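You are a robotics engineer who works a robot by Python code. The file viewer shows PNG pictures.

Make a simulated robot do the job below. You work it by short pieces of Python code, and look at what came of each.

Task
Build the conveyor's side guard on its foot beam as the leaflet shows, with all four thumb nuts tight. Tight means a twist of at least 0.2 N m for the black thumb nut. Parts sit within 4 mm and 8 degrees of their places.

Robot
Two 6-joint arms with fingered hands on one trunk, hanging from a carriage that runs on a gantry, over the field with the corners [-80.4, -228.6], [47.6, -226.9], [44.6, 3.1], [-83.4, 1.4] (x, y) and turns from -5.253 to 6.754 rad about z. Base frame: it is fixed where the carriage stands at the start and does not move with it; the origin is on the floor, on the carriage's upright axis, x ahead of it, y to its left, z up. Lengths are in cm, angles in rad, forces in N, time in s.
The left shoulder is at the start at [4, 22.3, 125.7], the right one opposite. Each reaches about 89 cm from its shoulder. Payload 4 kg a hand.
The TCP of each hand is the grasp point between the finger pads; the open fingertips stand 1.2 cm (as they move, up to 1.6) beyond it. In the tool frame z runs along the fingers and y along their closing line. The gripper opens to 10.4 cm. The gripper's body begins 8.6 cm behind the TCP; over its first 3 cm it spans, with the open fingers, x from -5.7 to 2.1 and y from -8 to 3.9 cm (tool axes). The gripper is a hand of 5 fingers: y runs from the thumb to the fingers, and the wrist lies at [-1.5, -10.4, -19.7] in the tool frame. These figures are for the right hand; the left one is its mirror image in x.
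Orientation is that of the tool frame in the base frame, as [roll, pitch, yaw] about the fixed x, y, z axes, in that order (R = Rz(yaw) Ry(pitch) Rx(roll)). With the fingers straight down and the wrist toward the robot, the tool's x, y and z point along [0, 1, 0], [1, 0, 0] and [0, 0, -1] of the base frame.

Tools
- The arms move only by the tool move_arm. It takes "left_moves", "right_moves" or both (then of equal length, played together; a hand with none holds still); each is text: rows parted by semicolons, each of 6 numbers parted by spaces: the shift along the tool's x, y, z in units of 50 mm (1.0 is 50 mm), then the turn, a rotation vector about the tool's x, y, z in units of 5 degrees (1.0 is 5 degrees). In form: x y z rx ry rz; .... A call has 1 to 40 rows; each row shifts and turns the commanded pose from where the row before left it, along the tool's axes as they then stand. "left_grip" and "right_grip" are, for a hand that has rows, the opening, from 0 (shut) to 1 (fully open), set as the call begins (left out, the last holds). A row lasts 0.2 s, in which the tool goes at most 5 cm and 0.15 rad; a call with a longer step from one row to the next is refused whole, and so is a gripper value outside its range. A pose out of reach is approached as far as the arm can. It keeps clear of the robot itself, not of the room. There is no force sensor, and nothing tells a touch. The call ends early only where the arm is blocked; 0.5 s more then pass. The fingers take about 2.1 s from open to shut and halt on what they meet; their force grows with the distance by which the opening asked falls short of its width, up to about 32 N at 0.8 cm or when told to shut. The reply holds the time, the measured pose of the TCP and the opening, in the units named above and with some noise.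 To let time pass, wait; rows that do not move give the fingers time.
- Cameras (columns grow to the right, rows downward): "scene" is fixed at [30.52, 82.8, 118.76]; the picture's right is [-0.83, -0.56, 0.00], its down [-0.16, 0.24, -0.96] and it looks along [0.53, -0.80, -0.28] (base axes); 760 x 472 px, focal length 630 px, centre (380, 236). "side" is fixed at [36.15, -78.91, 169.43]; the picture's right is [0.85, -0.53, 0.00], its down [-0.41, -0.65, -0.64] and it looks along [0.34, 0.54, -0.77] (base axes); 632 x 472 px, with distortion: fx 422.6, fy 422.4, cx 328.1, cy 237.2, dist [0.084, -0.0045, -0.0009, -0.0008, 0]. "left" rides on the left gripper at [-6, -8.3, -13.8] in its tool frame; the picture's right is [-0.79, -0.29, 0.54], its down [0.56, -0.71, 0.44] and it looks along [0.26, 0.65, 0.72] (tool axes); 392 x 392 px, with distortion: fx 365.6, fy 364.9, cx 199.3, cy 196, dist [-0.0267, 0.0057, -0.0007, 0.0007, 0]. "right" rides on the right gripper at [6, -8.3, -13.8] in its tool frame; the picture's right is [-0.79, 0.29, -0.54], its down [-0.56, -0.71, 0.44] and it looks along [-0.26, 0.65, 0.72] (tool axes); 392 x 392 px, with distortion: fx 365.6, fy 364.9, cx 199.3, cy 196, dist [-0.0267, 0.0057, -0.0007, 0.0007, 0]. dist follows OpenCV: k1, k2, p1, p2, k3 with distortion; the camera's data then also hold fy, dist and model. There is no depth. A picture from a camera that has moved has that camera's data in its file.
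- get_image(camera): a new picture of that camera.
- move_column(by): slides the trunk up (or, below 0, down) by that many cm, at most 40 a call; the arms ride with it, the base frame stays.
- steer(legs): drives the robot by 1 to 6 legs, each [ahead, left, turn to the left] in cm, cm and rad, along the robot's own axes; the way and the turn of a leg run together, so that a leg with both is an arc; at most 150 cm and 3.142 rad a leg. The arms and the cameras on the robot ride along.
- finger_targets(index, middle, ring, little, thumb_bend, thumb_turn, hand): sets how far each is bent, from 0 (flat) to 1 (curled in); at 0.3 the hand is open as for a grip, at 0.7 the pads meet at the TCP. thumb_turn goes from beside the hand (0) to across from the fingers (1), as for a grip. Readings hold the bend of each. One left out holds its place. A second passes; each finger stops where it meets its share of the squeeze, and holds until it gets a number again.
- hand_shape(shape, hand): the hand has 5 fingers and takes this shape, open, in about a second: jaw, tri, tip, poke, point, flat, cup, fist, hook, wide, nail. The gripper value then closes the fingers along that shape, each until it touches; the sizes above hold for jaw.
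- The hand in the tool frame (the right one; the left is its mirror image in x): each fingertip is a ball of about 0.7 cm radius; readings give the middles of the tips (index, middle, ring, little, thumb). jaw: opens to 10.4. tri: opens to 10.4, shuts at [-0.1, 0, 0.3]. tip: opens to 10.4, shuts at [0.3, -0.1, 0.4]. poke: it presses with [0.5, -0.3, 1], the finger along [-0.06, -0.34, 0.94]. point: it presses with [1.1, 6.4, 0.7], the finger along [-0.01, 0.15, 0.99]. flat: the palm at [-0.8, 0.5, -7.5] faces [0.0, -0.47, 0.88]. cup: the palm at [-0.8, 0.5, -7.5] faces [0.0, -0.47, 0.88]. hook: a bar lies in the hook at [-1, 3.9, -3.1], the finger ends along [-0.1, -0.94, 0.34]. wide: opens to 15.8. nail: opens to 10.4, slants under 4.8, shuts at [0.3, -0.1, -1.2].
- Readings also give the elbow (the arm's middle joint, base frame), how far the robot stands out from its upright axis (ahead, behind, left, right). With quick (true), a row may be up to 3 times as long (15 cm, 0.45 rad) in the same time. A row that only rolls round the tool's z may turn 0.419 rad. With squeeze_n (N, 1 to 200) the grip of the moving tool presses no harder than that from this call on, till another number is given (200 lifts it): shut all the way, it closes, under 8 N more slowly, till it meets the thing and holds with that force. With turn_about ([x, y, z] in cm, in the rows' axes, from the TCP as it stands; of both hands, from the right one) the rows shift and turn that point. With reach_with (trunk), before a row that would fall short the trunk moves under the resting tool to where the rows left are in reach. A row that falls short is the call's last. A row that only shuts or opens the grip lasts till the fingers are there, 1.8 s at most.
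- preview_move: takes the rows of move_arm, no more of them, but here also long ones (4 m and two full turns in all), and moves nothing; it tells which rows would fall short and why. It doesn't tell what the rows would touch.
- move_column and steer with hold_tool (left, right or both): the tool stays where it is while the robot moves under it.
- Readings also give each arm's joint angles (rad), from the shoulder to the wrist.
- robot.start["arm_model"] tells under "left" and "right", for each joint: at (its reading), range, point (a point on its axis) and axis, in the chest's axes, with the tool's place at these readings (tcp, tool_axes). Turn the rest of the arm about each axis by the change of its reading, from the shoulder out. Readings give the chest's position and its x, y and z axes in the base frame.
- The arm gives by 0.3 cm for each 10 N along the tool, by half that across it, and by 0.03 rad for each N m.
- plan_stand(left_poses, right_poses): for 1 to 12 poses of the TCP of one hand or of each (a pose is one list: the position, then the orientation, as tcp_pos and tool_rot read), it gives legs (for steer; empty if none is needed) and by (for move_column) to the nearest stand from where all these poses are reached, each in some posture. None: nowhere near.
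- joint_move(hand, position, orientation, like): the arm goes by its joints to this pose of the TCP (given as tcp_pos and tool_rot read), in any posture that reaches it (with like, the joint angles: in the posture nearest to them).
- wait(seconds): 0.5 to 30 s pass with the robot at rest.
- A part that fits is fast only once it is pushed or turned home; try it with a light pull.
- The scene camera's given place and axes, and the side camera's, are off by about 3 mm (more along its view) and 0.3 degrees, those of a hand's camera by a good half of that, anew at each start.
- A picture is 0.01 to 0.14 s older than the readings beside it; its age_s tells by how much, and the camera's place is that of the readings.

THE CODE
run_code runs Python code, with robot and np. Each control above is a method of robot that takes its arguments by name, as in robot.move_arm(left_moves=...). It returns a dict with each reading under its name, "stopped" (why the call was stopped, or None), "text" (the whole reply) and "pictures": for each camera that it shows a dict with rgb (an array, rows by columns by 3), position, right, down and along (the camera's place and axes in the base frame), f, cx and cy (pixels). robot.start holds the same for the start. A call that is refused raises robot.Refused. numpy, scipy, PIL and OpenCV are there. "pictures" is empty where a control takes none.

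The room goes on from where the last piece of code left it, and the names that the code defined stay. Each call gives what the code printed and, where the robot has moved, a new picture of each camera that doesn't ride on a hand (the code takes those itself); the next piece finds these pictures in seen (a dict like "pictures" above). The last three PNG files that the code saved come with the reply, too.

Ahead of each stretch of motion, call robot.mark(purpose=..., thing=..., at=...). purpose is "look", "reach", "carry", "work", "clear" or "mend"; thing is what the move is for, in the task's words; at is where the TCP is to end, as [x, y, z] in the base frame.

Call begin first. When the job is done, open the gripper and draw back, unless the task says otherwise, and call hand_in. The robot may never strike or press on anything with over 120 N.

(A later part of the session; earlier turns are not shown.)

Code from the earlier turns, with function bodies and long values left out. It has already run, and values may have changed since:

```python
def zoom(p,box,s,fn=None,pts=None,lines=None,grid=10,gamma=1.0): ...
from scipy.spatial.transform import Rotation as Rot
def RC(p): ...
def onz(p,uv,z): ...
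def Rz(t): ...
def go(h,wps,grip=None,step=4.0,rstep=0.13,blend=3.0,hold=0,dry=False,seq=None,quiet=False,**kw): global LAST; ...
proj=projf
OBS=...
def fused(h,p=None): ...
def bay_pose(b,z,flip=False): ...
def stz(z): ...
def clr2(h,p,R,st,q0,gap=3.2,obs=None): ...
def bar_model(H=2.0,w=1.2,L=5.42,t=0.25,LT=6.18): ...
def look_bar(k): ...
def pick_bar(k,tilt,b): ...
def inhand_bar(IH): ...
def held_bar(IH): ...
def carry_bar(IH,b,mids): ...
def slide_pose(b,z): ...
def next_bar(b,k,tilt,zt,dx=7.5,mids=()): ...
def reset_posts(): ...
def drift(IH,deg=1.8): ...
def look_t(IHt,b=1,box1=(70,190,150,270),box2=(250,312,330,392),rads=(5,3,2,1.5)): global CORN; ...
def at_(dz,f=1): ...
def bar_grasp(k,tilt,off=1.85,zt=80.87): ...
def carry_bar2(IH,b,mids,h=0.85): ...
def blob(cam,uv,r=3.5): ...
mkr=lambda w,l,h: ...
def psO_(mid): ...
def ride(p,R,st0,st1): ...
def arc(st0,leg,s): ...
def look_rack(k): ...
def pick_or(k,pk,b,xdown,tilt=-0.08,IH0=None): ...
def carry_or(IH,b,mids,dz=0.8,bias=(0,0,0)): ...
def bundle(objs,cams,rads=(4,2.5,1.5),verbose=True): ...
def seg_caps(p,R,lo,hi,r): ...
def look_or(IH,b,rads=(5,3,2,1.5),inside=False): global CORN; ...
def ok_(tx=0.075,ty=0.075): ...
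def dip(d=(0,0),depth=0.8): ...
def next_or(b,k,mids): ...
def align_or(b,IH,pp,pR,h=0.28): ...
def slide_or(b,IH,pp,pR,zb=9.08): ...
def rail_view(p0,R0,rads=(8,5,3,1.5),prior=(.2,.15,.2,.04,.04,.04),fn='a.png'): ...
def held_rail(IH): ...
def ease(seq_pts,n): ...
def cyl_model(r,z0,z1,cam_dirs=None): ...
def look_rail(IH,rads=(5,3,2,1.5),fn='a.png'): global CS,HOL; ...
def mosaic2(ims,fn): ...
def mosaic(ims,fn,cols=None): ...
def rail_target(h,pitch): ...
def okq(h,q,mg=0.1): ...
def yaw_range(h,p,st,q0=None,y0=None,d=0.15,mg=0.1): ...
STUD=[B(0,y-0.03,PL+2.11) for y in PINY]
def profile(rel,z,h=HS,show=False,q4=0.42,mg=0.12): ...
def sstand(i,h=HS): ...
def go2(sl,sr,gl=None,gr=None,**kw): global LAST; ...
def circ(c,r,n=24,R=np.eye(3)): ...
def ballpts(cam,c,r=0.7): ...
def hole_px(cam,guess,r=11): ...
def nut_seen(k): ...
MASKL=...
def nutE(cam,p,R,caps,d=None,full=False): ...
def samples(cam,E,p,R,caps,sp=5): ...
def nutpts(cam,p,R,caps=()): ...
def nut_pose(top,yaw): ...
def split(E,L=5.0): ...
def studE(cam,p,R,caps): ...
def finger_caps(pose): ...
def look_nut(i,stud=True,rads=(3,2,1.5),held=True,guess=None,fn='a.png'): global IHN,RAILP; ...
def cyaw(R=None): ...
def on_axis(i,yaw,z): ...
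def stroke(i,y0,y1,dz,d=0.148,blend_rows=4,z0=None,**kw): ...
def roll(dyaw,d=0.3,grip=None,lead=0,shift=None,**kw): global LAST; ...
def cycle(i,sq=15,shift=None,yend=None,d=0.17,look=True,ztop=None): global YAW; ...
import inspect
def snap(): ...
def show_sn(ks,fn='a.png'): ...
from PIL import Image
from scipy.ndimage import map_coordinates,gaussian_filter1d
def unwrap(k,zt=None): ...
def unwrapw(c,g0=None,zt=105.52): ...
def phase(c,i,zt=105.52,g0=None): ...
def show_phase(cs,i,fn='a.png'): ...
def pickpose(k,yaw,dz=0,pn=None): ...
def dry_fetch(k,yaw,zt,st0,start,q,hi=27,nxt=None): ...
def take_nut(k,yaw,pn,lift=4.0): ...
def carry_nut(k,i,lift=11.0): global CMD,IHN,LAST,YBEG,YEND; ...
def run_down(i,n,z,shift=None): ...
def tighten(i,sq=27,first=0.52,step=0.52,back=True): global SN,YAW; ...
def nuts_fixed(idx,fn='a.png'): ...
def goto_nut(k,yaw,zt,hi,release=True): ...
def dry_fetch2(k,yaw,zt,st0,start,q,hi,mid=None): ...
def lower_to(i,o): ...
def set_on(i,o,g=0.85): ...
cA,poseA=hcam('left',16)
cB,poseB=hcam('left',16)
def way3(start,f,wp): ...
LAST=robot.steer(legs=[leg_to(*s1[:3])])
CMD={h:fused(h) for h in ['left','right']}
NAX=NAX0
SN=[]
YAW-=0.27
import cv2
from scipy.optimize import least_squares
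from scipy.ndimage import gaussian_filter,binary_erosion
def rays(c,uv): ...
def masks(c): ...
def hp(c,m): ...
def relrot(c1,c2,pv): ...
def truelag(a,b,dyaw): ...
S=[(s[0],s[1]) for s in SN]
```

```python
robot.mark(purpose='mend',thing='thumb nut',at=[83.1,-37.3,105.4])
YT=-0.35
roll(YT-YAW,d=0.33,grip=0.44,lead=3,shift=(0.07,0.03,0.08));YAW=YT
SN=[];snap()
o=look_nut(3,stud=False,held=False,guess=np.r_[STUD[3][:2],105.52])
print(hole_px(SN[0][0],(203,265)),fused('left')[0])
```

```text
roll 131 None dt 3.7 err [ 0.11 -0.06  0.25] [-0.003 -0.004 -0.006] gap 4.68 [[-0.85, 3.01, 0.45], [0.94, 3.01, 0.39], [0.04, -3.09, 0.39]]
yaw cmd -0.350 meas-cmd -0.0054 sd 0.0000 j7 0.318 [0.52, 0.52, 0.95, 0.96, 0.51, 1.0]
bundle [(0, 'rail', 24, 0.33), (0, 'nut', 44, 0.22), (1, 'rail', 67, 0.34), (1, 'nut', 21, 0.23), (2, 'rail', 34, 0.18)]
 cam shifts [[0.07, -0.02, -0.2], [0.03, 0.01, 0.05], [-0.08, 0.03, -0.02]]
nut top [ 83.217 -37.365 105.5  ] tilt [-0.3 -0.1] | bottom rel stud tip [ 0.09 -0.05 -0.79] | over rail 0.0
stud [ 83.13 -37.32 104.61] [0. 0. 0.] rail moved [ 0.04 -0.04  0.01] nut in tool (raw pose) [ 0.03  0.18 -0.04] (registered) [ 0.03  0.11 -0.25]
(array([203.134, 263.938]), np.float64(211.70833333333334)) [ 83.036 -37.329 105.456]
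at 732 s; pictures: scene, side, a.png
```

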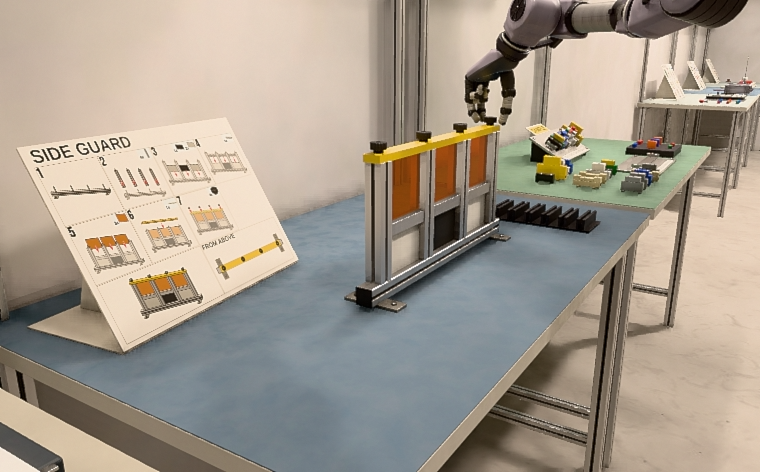

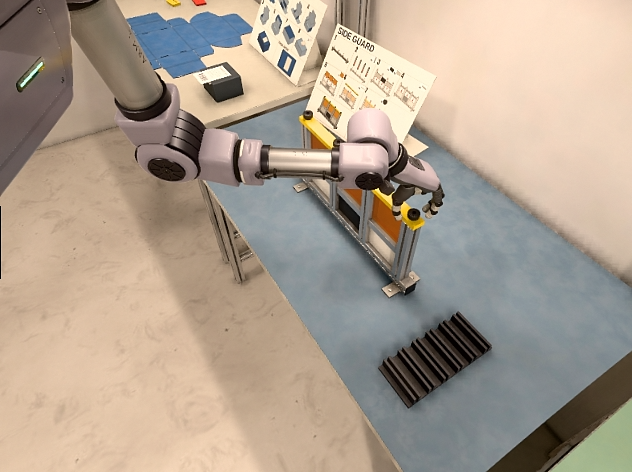

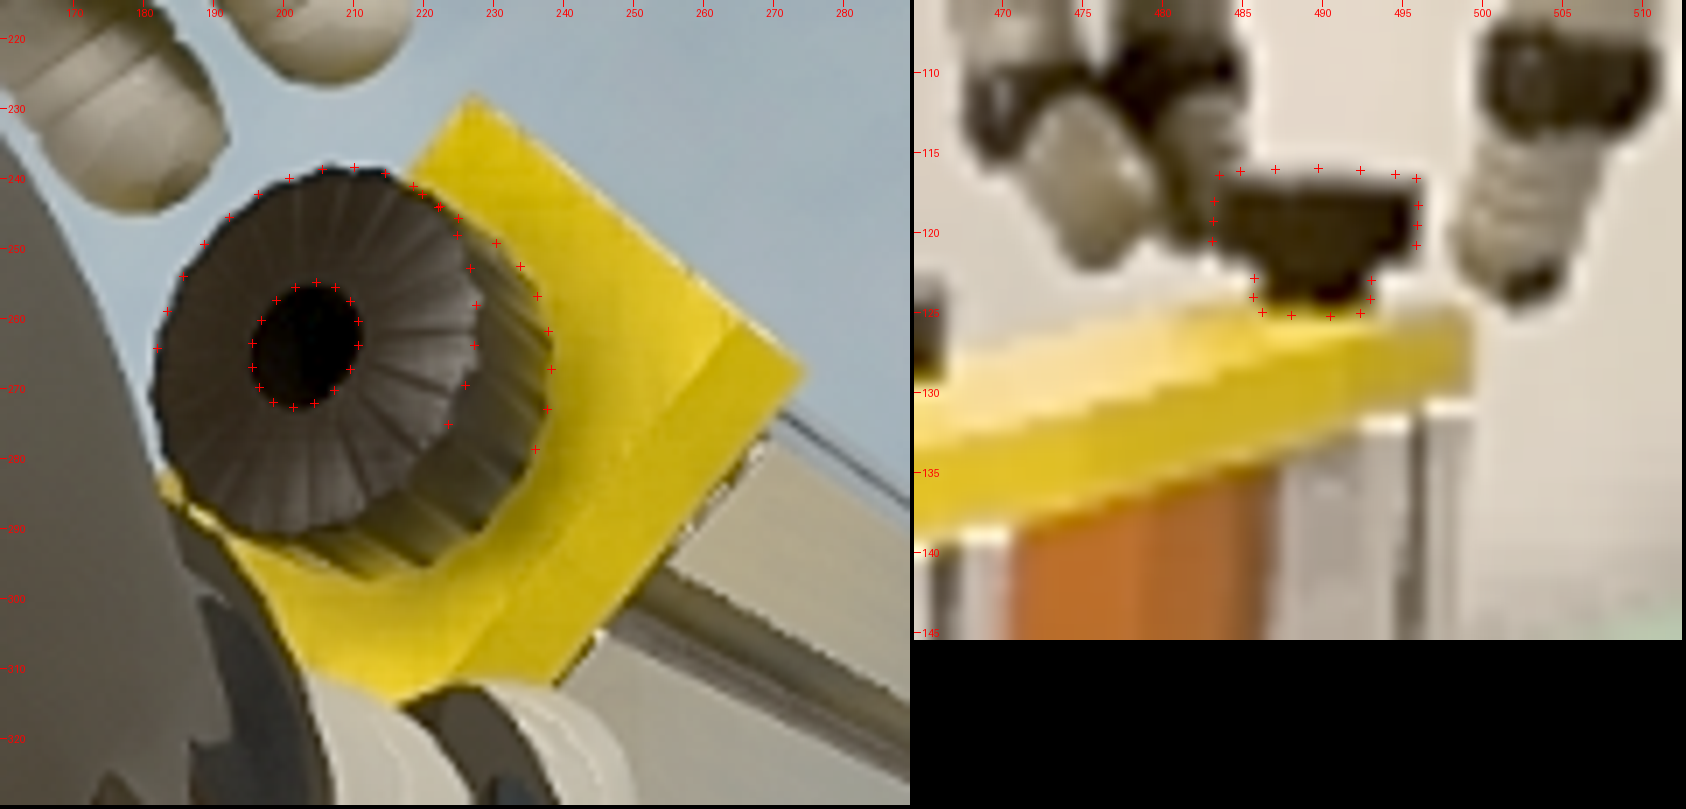

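```python
p,R=CMD['left']
go('left',None,seq=[(p+[-0.03,-0.085,0.0],R)]*4,grip=0.0,squeeze_n=32,quiet=True);print(LAST['left_fingertips']);snap()
roll(-0.38,d=0.13);YAW-=0.38;snap()
def lagrep(k0=1):
    a=SN[k0];b=SN[-1];truelag(a[:2],b[:2],b[2]-a[2])
lagrep(0);lagrep(1)
show_phase([s[0] for s in SN],3,'b.png')
mosaic([zoom(s[0],(160,215,290,330),6,None,gamma=.6) for s in SN[1:]],'a.png',2)
```

```text
left t 734.6 at [ 83.02 -37.39 105.37] err [ 0.12 -0.04  0.16] rot err [-0.    -0.006 -0.006] gap 1.52 bend [0.64, 0.65, 1.0, 1.0, 0.61, 1.0] chest z 160.72
[[-0.69, 1.51, 0.42], [1.05, 1.36, 0.34], [2.78, -0.56, -6.48], [4.26, -0.75, -7.0], [-0.08, -1.71, 0.26]]
yaw cmd -0.350 meas-cmd -0.0056 sd 0.0000 j7 0.318 [0.64, 0.65, 1.0, 1.0, 0.61, 1.0]
roll -22 None dt 1.2 err [0.11 0.09 0.18] [ 0.001  0.001 -0.006] gap 1.48 [[-0.71, 1.58, 0.48], [1.03, 1.2, 0.33], [-0.1, -1.7, 0.16]]
yaw cmd -0.730 meas-cmd -0.0056 sd 0.0000 j7 -0.14 [0.63, 0.67, 1.0, 1.0, 0.61, 1.0]
read [6.1 3.6 0.1] correction [ 0.4 -0.6  1.8] [0.04 0.05 0.09] -> true lag (mrad) [6.5 3.  1.9] [30314, 0] 0.91
read [ 4.   6.7 -0.7] correction [-0.2  0.2  2.1] [-0.   -0.02 -0.04] -> true lag (mrad) [3.8 6.9 1.4] [30439, 0] 0.91
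at 736 s; pictures: scene, side, b.png, a.png
```

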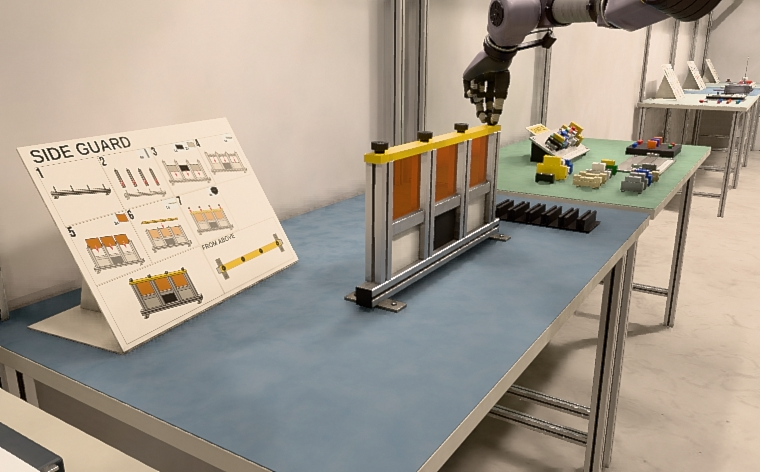

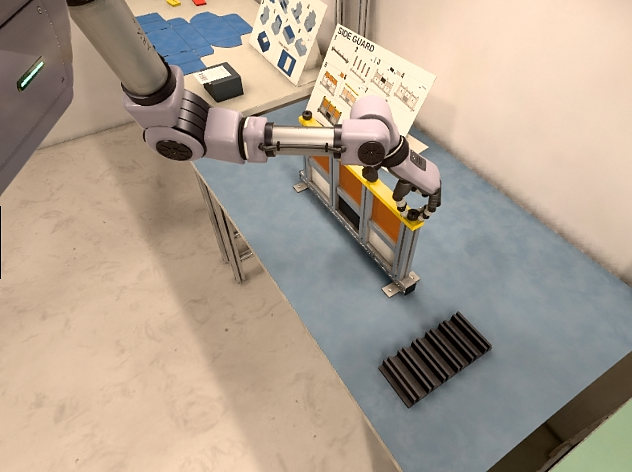

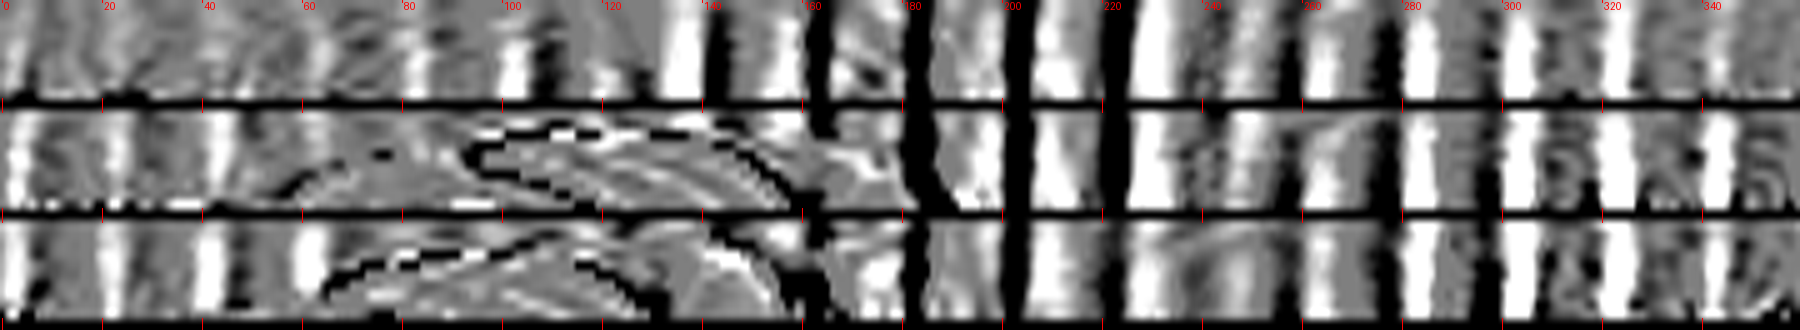

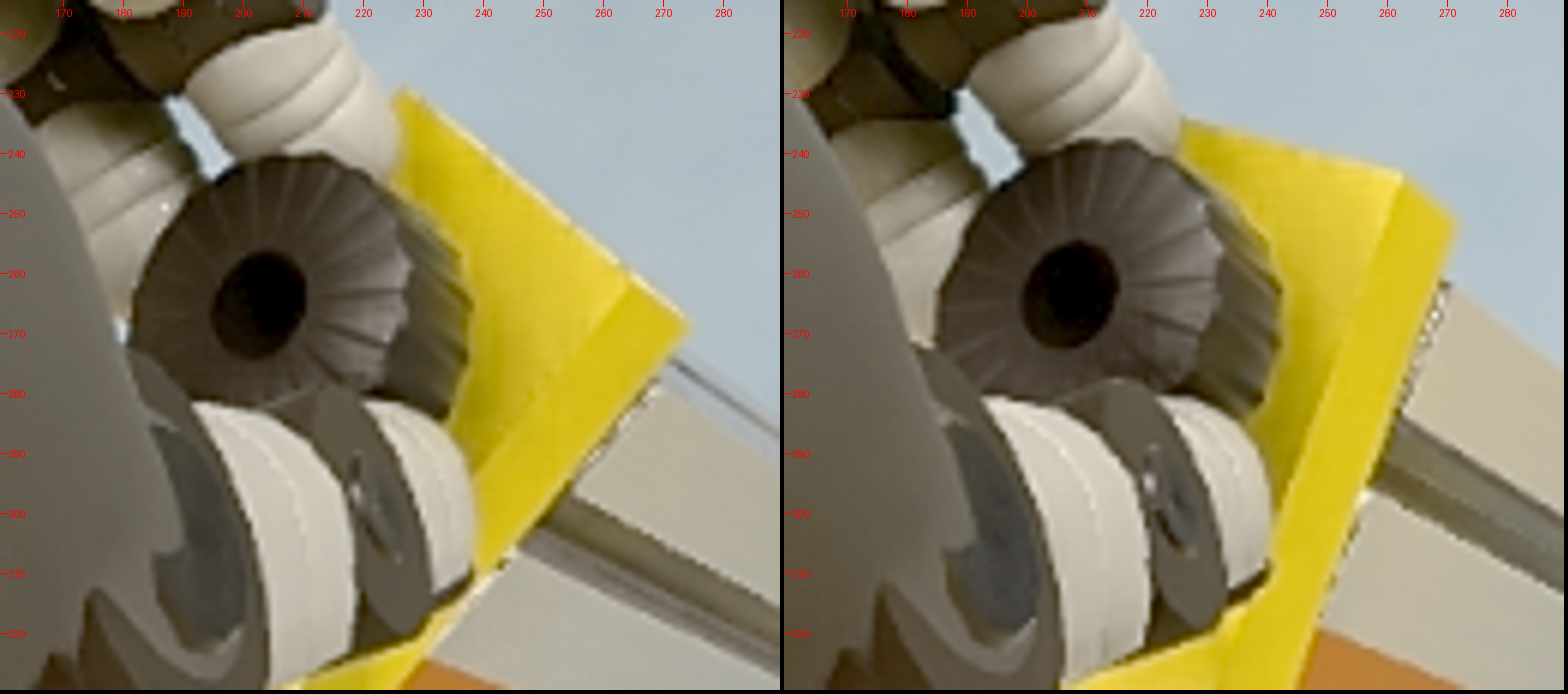

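```python
roll(-0.175,d=0.1);YAW-=0.175;snap()
lagrep(1);lagrep(2)
show_phase([s[0] for s in SN],3,'b.png')
mosaic([zoom(s[0],(160,215,290,330),6,None,gamma=.6) for s in SN[2:]],'a.png',2)
```

```text
roll -10 None dt 1.1 err [-0.02  0.01  0.13] [-0.003 -0.001 -0.003] gap 1.47 [[-0.71, 1.58, 0.48], [1.03, 1.2, 0.33], [-0.24, -1.56, 0.14]]
yaw cmd -0.905 meas-cmd -0.0027 sd 0.0000 j7 -0.353 [0.63, 0.67, 1.0, 1.0, 0.61, 1.0]
read [0.3 4.5 2. ] correction [3.1 0.3 4.5] [0.09 0.12 0.14] -> true lag (mrad) [3.4 4.9 6.5] [21957, 0] 0.89
read [-4.7 -1.4  2.7] correction [ 5.2 -2.8  4.1] [0.03 0.01 0.09] -> true lag (mrad) [ 0.4 -4.2  6.8] [28473, 0] 0.91
at 737 s; pictures: scene, side, b.png, a.png
```

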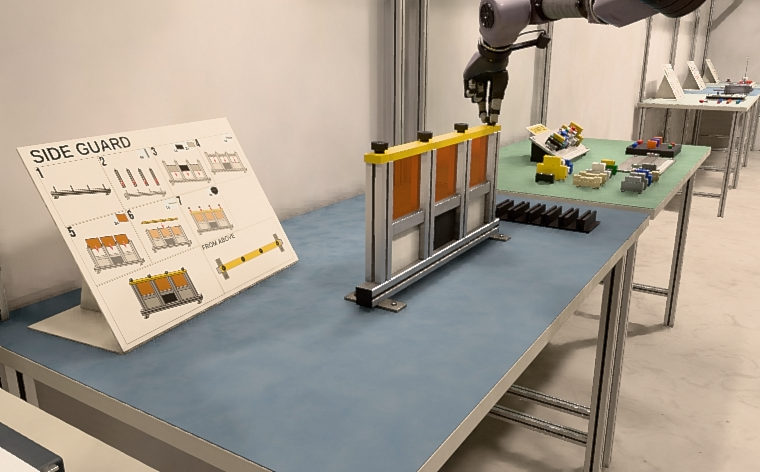

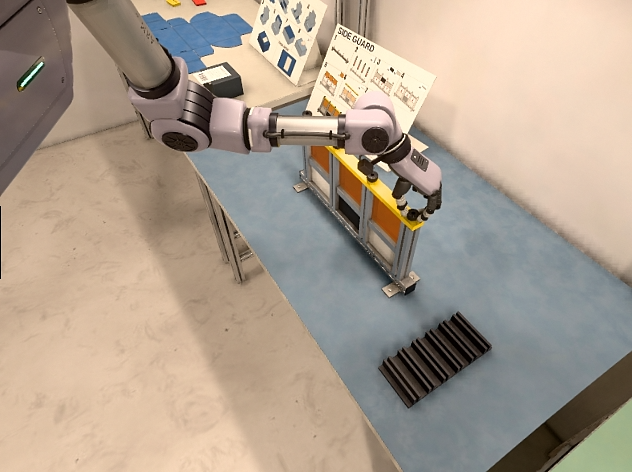

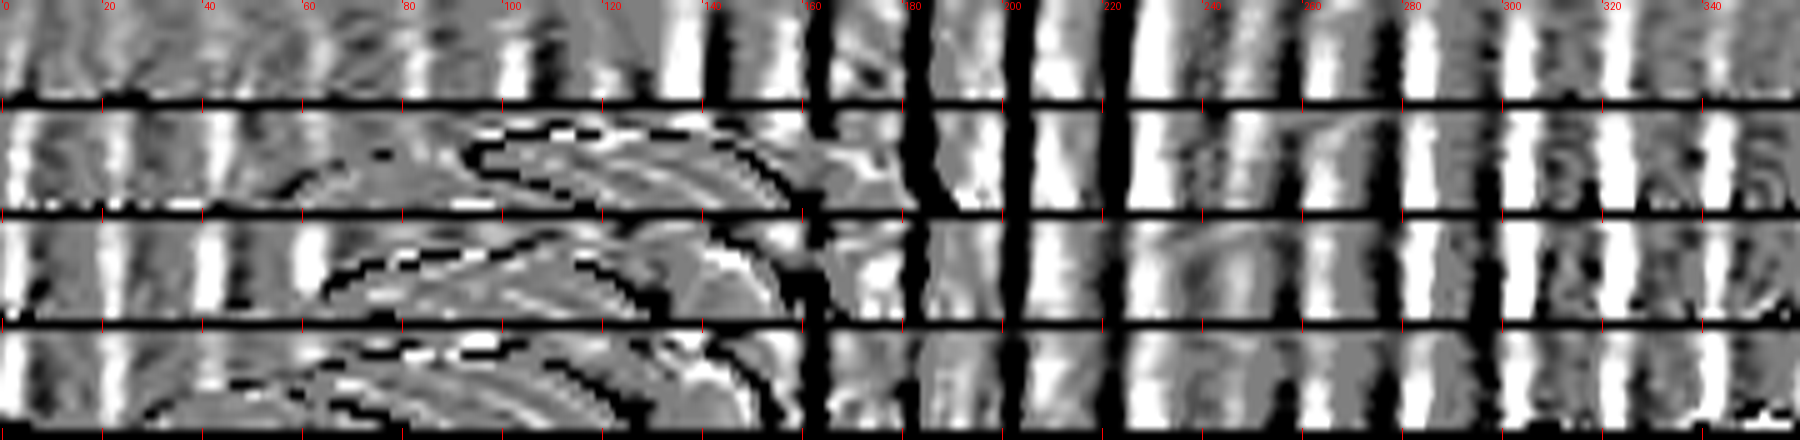

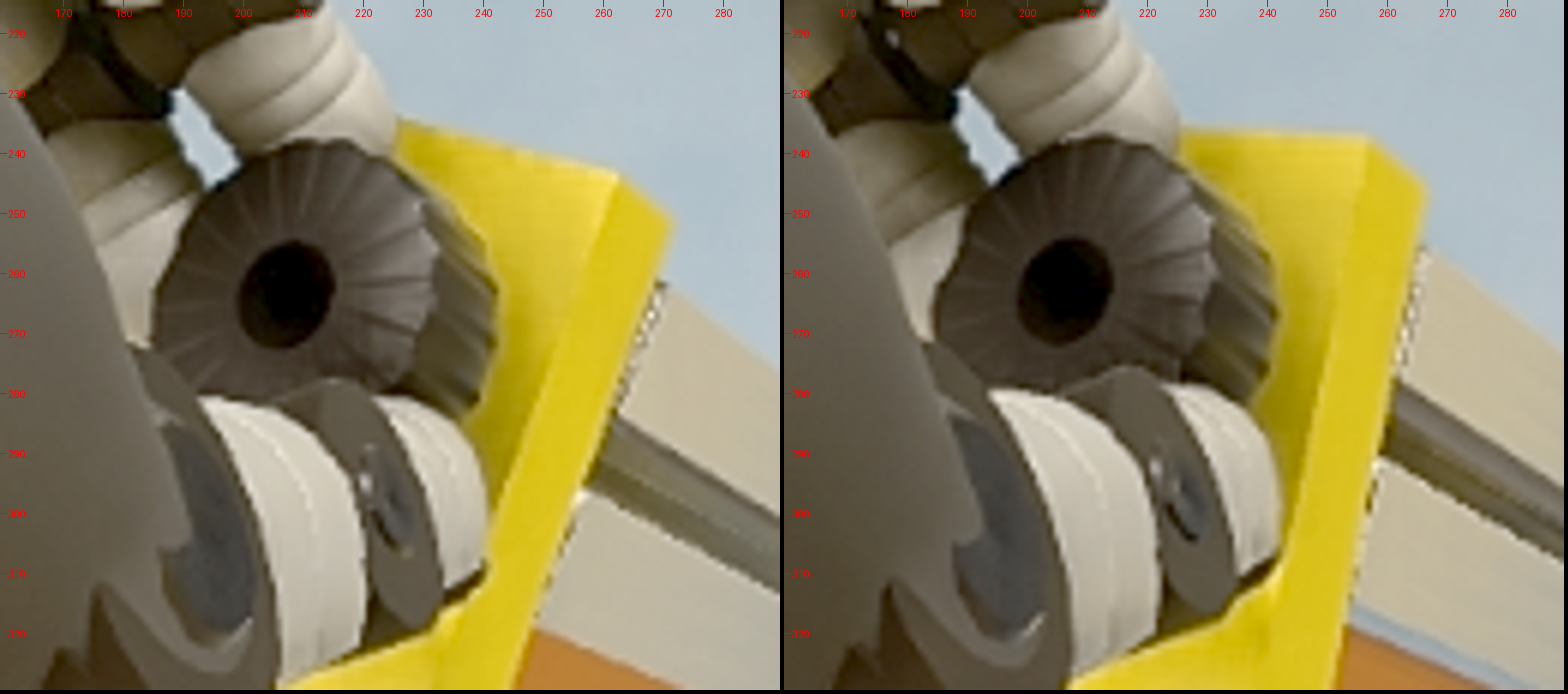

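```python
go('left',None,grip=0.0,hold=2,squeeze_n=200,quiet=True);print(LAST['left_fingertips']);print(LAST['text'][-300:]);snap()
lagrep(1);lagrep(3)
mosaic([zoom(s[0],(160,215,290,330),6,None,gamma=.6) for s in SN[3:]],'a.png',2)
```

```text
left t 737.5 at [ 82.77 -37.4  105.28] err [-0.12 -0.14  0.08] rot err [-0.002 -0.    -0.003] gap 1.48 bend [0.63, 0.67, 1.0, 1.0, 0.61, 1.0] chest z 160.72
[[-0.71, 1.58, 0.48], [1.03, 1.2, 0.33], [2.73, -0.35, -6.58], [4.36, -0.67, -7.16], [-0.24, -1.56, 0.14]]
a turn about the tool's z of: [2.443, -3.316]
trunk travel left (down, up): [-78.1, 1.9]
robot x, y, heading: [23.38, -40.83, -0.605]
stands out: [52.3, 9.4, 45.8, 46.4]
chest position: [23.65, -41.05, 160.72]
chest axes: [[0.8241, -0.5664, 0.0002], [0.5664, 0.8241, 0.0004], [-0.0004, -0.0002, 1.0]]
yaw cmd -0.905 meas-cmd -0.0027 sd 0.0000 j7 -0.353 [0.63, 0.67, 1.0, 1.0, 0.61, 1.0]
read [0.3 5.  2. ] correction [-1.4  1.4  1.4] [ 0.11  0.02 -0.04] -> true lag (mrad) [-1.1  6.4  3.4] [21859, 0] 0.89
read [-0.1  0.5  0.1] correction [-5.3  3.9 -4.5] [ 0.05  0.04 -0.04] -> true lag (mrad) [-5.4  4.3 -4.5] [32733, 10] 0.94
at 738 s; pictures: scene, side, a.png
```

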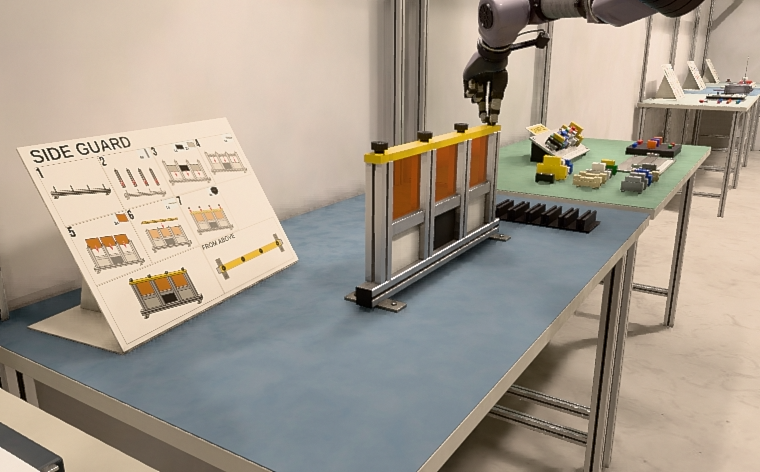

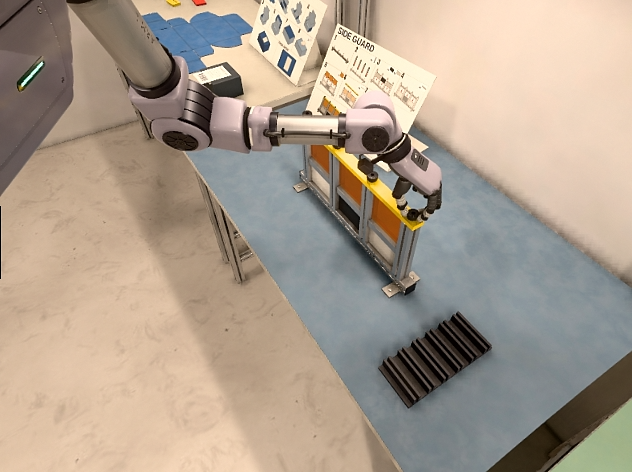

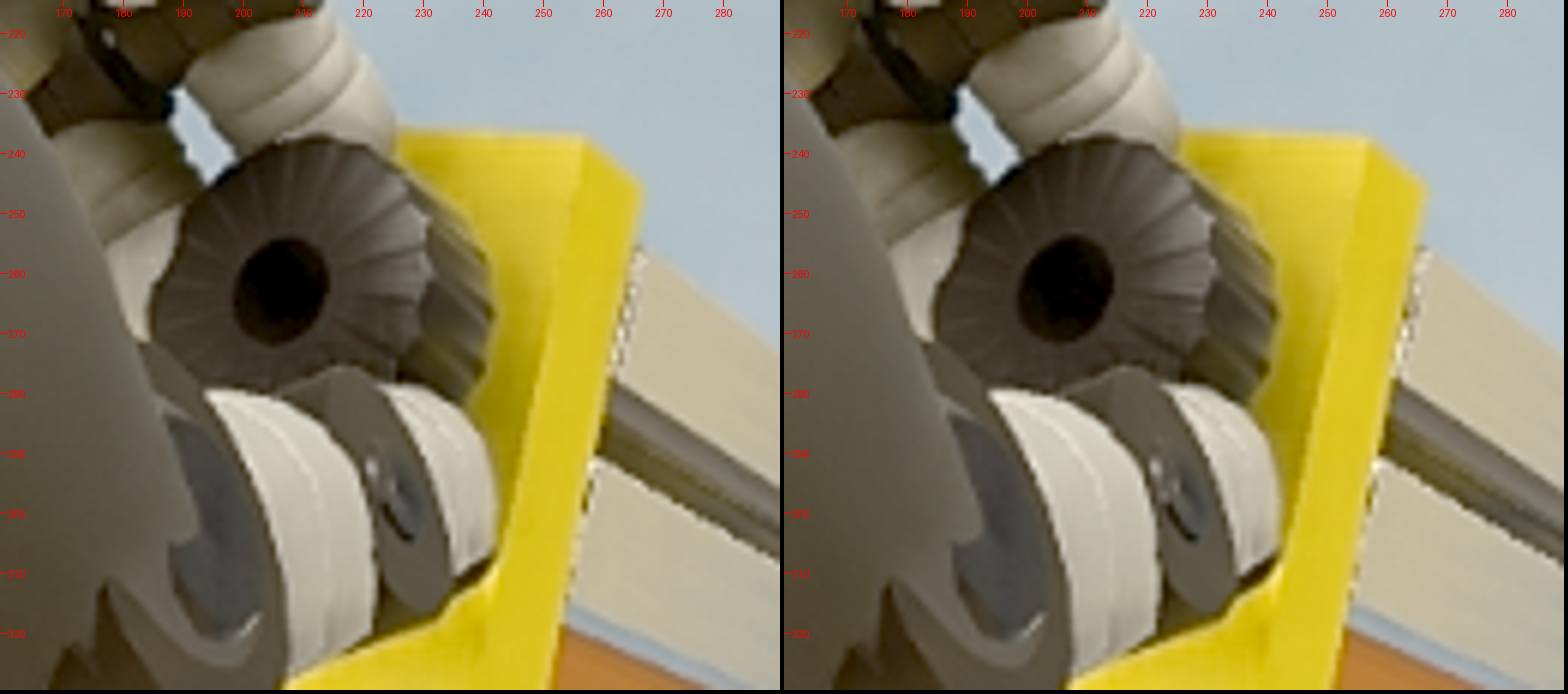

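```python
LAST=robot.finger_targets(index=0.78,middle=0.78,thumb_bend=0.78,hand='left')
print(LAST['stopped'],LAST['left_bend'],LAST['left_fingertips'],LAST['left_finger_gap'],LAST['clock'],[l for l in LAST['text'].split('\n') if l.split(':')[0] not in LAST and l.strip()])
snap();print((fused('left')[0]-CMD['left'][0]).round(2))
mosaic([zoom(s[0],(160,215,290,330),6,None,gamma=.6) for s in SN[4:]],'a.png',2)
```

```text
None [0.64, 0.7, 1.0, 1.0, 0.7, 1.0] [[-0.7, 1.51, 0.43], [1.02, 0.88, 0.19], [2.73, -0.35, -6.58], [4.36, -0.67, -7.16], [0.52, -1.78, 0.45]] 1.95 738.5 []
yaw cmd -0.905 meas-cmd -0.0114 sd 0.0000 j7 -0.365 [0.64, 0.7, 1.0, 1.0, 0.7, 1.0]
[ 0.26 -0.15  0.16]
at 738 s; pictures: scene, side, a.png
```

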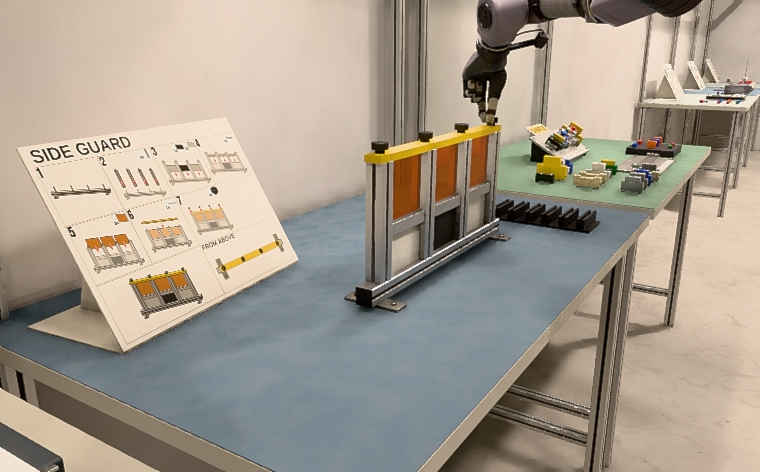

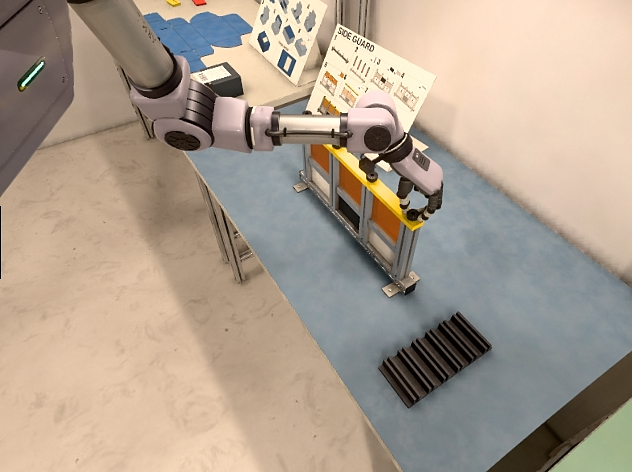

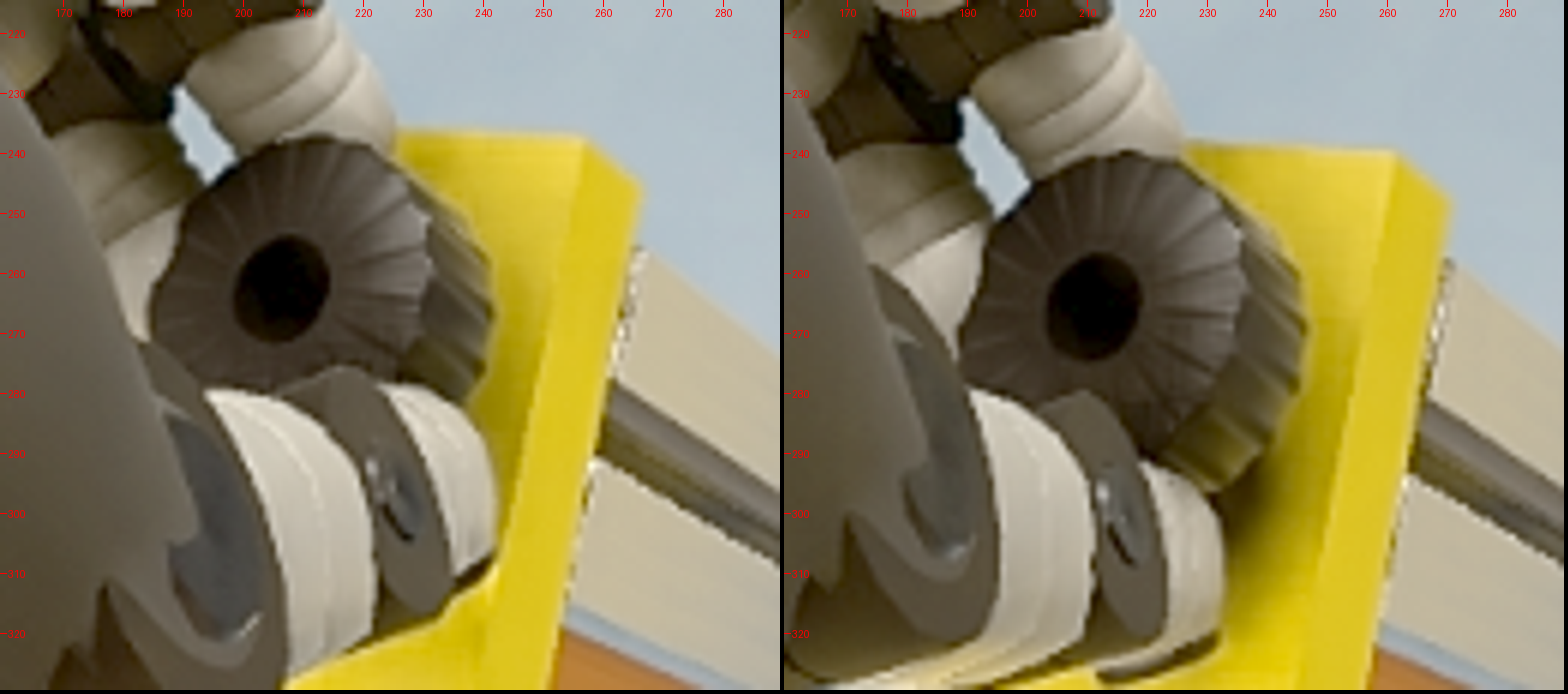

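```python
robot.mark(purpose='clear',thing='thumb nut',at=[82.9,-37.3,108.6])
go('left',None,grip=0.44,hold=2,quiet=True);print(LAST['left_fingertips'],LAST['left_shape']);snap()
for k in (3,4,5): 
    a=SN[k];b=SN[-1];print(k,Rot.from_matrix(a[1][1]@b[1][1].T).as_rotvec().round(4),(a[1][0]-b[1][0]).round(2))
    truelag(b[:2],a[:2],0)
mosaic([Image.fromarray(SN[k][0]['rgb']).resize((640,640)) for k in (4,5,6)],'a.png',3)
show_phase([s[0] for s in SN[3:]],3,'b.png')
```

```text
left t 740.3 at [ 82.84 -37.42 105.4 ] err [-0.05 -0.16  0.19] rot err [-0.004  0.004 -0.009] gap 4.77 bend [0.51, 0.52, 0.95, 0.96, 0.52, 1.0] chest z 160.77
[[-0.75, 3.1, 0.46], [0.95, 3.14, 0.37], [2.66, -0.81, -5.6], [4.17, -1.02, -6.13], [0.0, -3.05, 0.31]] tri
yaw cmd -0.905 meas-cmd -0.0085 sd 0.0000 j7 -0.356 [0.51, 0.52, 0.95, 0.96, 0.52, 1.0]
3 [-0.    -0.004  0.006] [ 0.05  0.12 -0.08]
read [-0.1 -4.   5.6] correction [ 5.  -3.4  4.3] [ 0.   -0.07  0.08] -> true lag (mrad) [ 4.9 -7.4  9.9] [31723, 1] 0.92
4 [-0.    -0.004  0.006] [ 0.05  0.13 -0.08]
read [-0.2 -3.5  5.7] correction [ 0.1  0.6 -0.2] [ 0.05 -0.06  0.05] -> true lag (mrad) [-0.1 -2.8  5.5] [31685, 10] 0.93
5 [ 0.002 -0.001 -0.004] [ 0.33 -0.03 -0.05]
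read [ 2.1 -1.1 -4. ] correction [-0.5 -1.   1.8] [-0.02 -0.01  0.07] -> true lag (mrad) [ 1.7 -2.2 -2.2] [31013, 0] 0.93
at 740 s; pictures: scene, side, a.png, b.png
```

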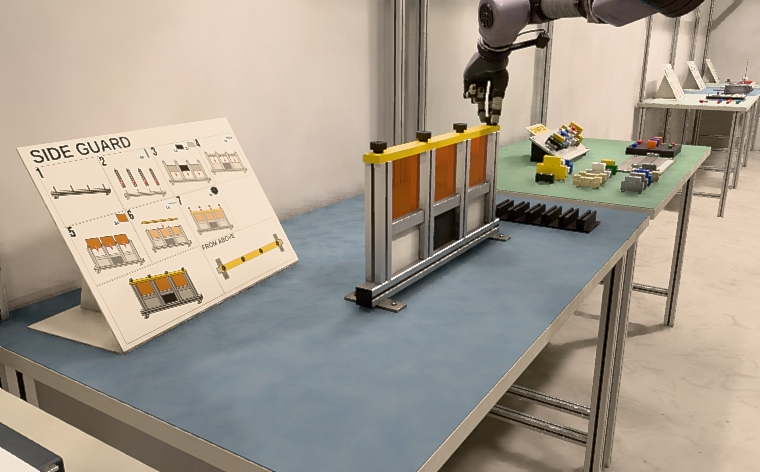

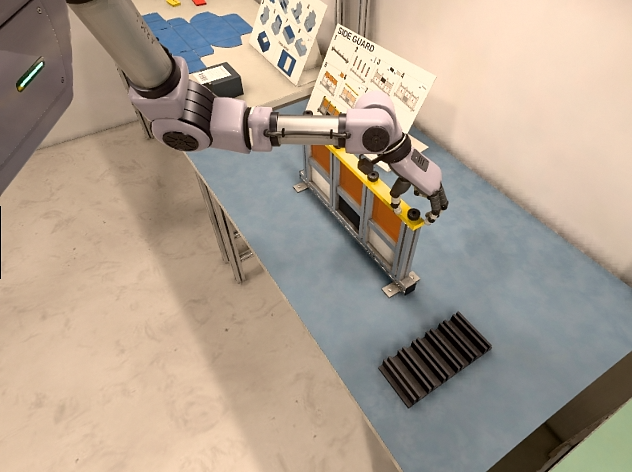

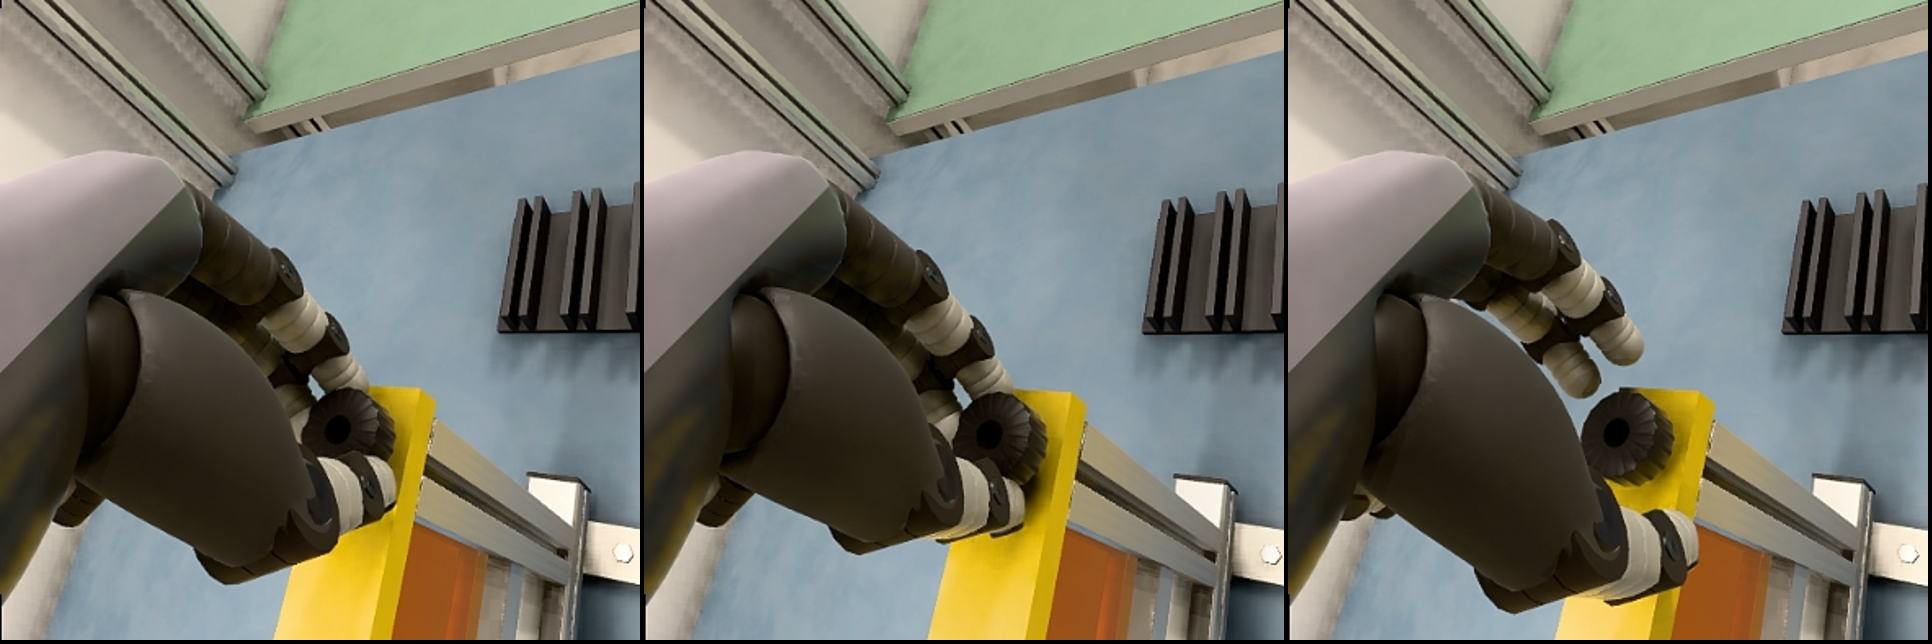

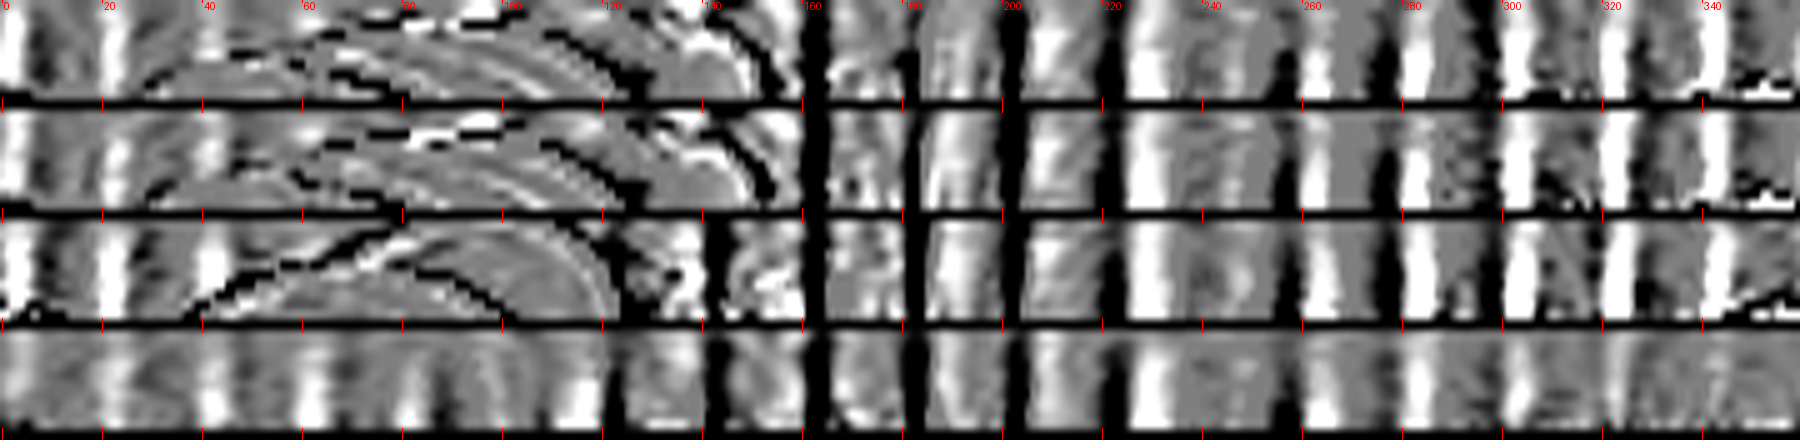

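```python
robot.mark(purpose='work',thing='thumb nut',at=[82.9,-37.3,105.4])
SN=[SN[-1]]
roll(-0.5,d=0.17,grip=0.0,lead=2,squeeze_n=30);YAW-=0.5;snap();lagrep(0)
show_phase([s[0] for s in SN],3,'b.png')
mosaic([zoom(s[0],(160,215,290,330),6,None,gamma=.6) for s in SN],'a.png',2)
```

```text
roll -29 None dt 3.1 err [-0.08 -0.14  0.16] [-0.003 -0.006 -0.003] gap 1.66 [[-0.69, 1.45, 0.42], [1.01, 1.55, 0.27], [-0.6, -1.42, 0.19]]
yaw cmd -1.405 meas-cmd -0.0018 sd 0.0000 j7 -0.944 [0.65, 0.65, 1.0, 1.0, 0.62, 0.98]
read [-2.1 -9.8  5.9] correction [1.6 2.1 0.5] [-0.03 -0.18 -0.02] -> true lag (mrad) [-0.5 -7.8  6.4] [11484, 0] 0.83
at 743 s; pictures: scene, side, b.png, a.png
```

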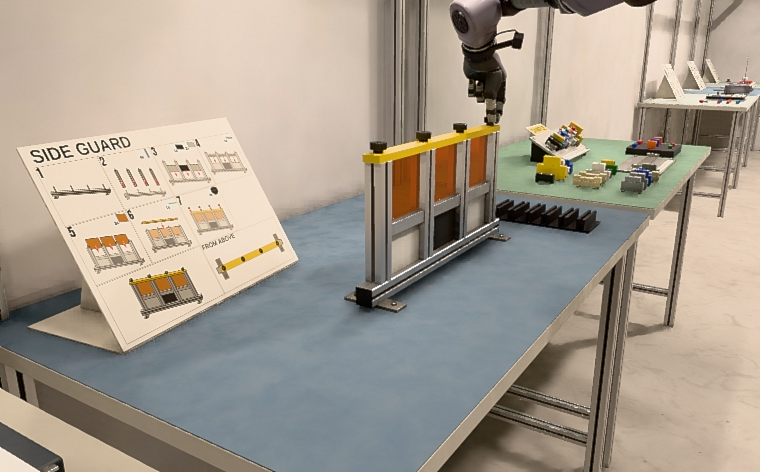

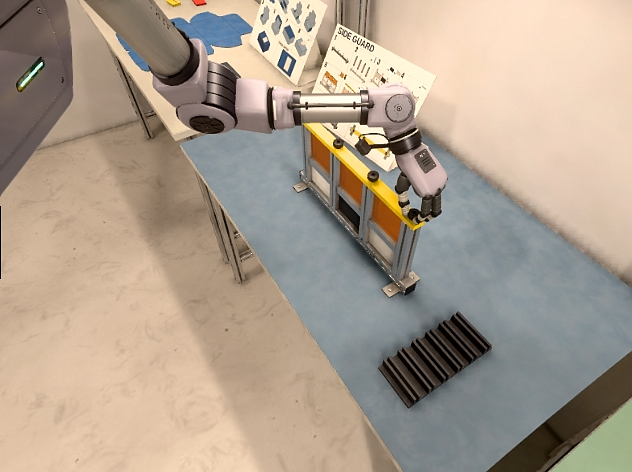

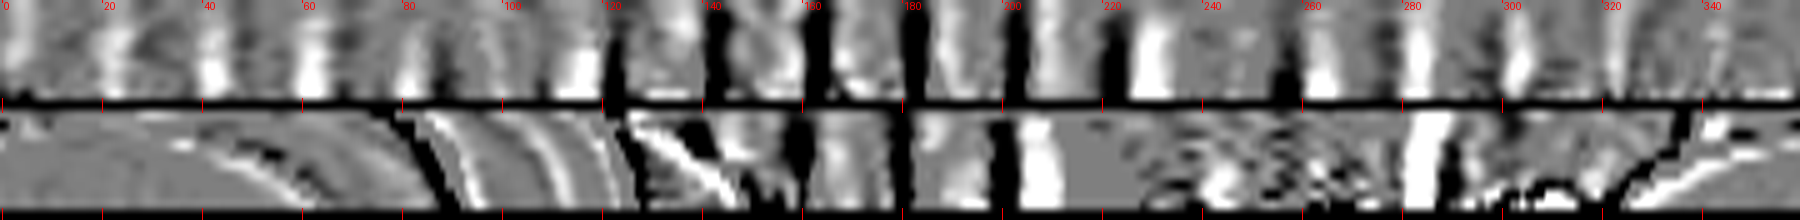

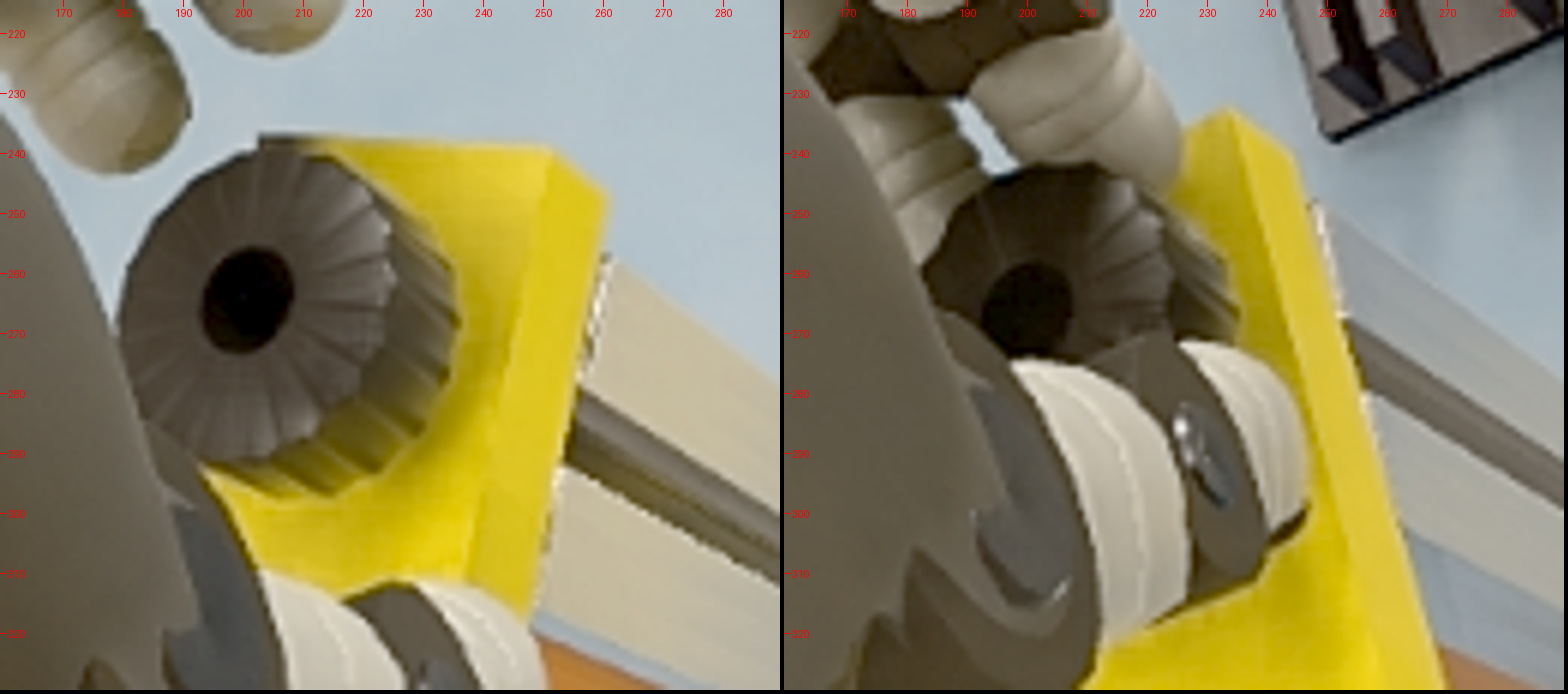

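```python
print(LAST['clock'],YAW,cyaw(),LAST['left_fingertips'])
p,R=CMD['left'];c0_=p+R@NAX;sh=R[:,0]*0.25;seq=[]
for f,g in ((0.15,0.6),(0.55,1.0),(0.9,1.0),(1.0,1.0)):
    R2=Rz(-0.26*f)@R;seq.append((c0_+sh*g-R2@NAX,R2))
robot.mark(purpose='work',thing='thumb nut',at=[float(v) for v in seq[-1][0]])
go('left',None,seq=seq,quiet=True);YAW-=0.26;print(LAST['left_fingertips']);snap();lagrep(1)
show_phase([s[0] for s in SN],3,'b.png')
mosaic([zoom(s[0],(160,215,290,330),6,None,gamma=.6) for s in SN[1:]],'a.png',2)
```

```text
743.4 -1.405 -1.405 [[-0.69, 1.45, 0.42], [1.01, 1.55, 0.27], [2.67, -0.48, -6.54], [4.29, -0.79, -7.0], [-0.6, -1.42, 0.19]]
left t 744.6 at [ 83.14 -37.17 105.38] err [-0.07 -0.06  0.18] rot err [-0.006  0.002  0.001] gap 1.6 bend [0.63, 0.64, 1.0, 1.0, 0.62, 1.0] chest z 160.77
[[-0.63, 1.57, 0.4], [0.96, 1.63, 0.3], [2.73, -0.35, -6.59], [4.3, -0.64, -7.1], [0.24, -1.46, 0.19]]
yaw cmd -1.665 meas-cmd 0.0013 sd 0.0000 j7 -1.225 [0.63, 0.64, 1.0, 1.0, 0.62, 1.0]
read [-1.   6.   5.4] correction [ 1.9 -1.1  5. ] [-0.07 -0.03  0.04] -> true lag (mrad) [ 0.9  4.9 10.4] [15199, 0] 0.93
at 745 s; pictures: scene, side, b.png, a.png
```

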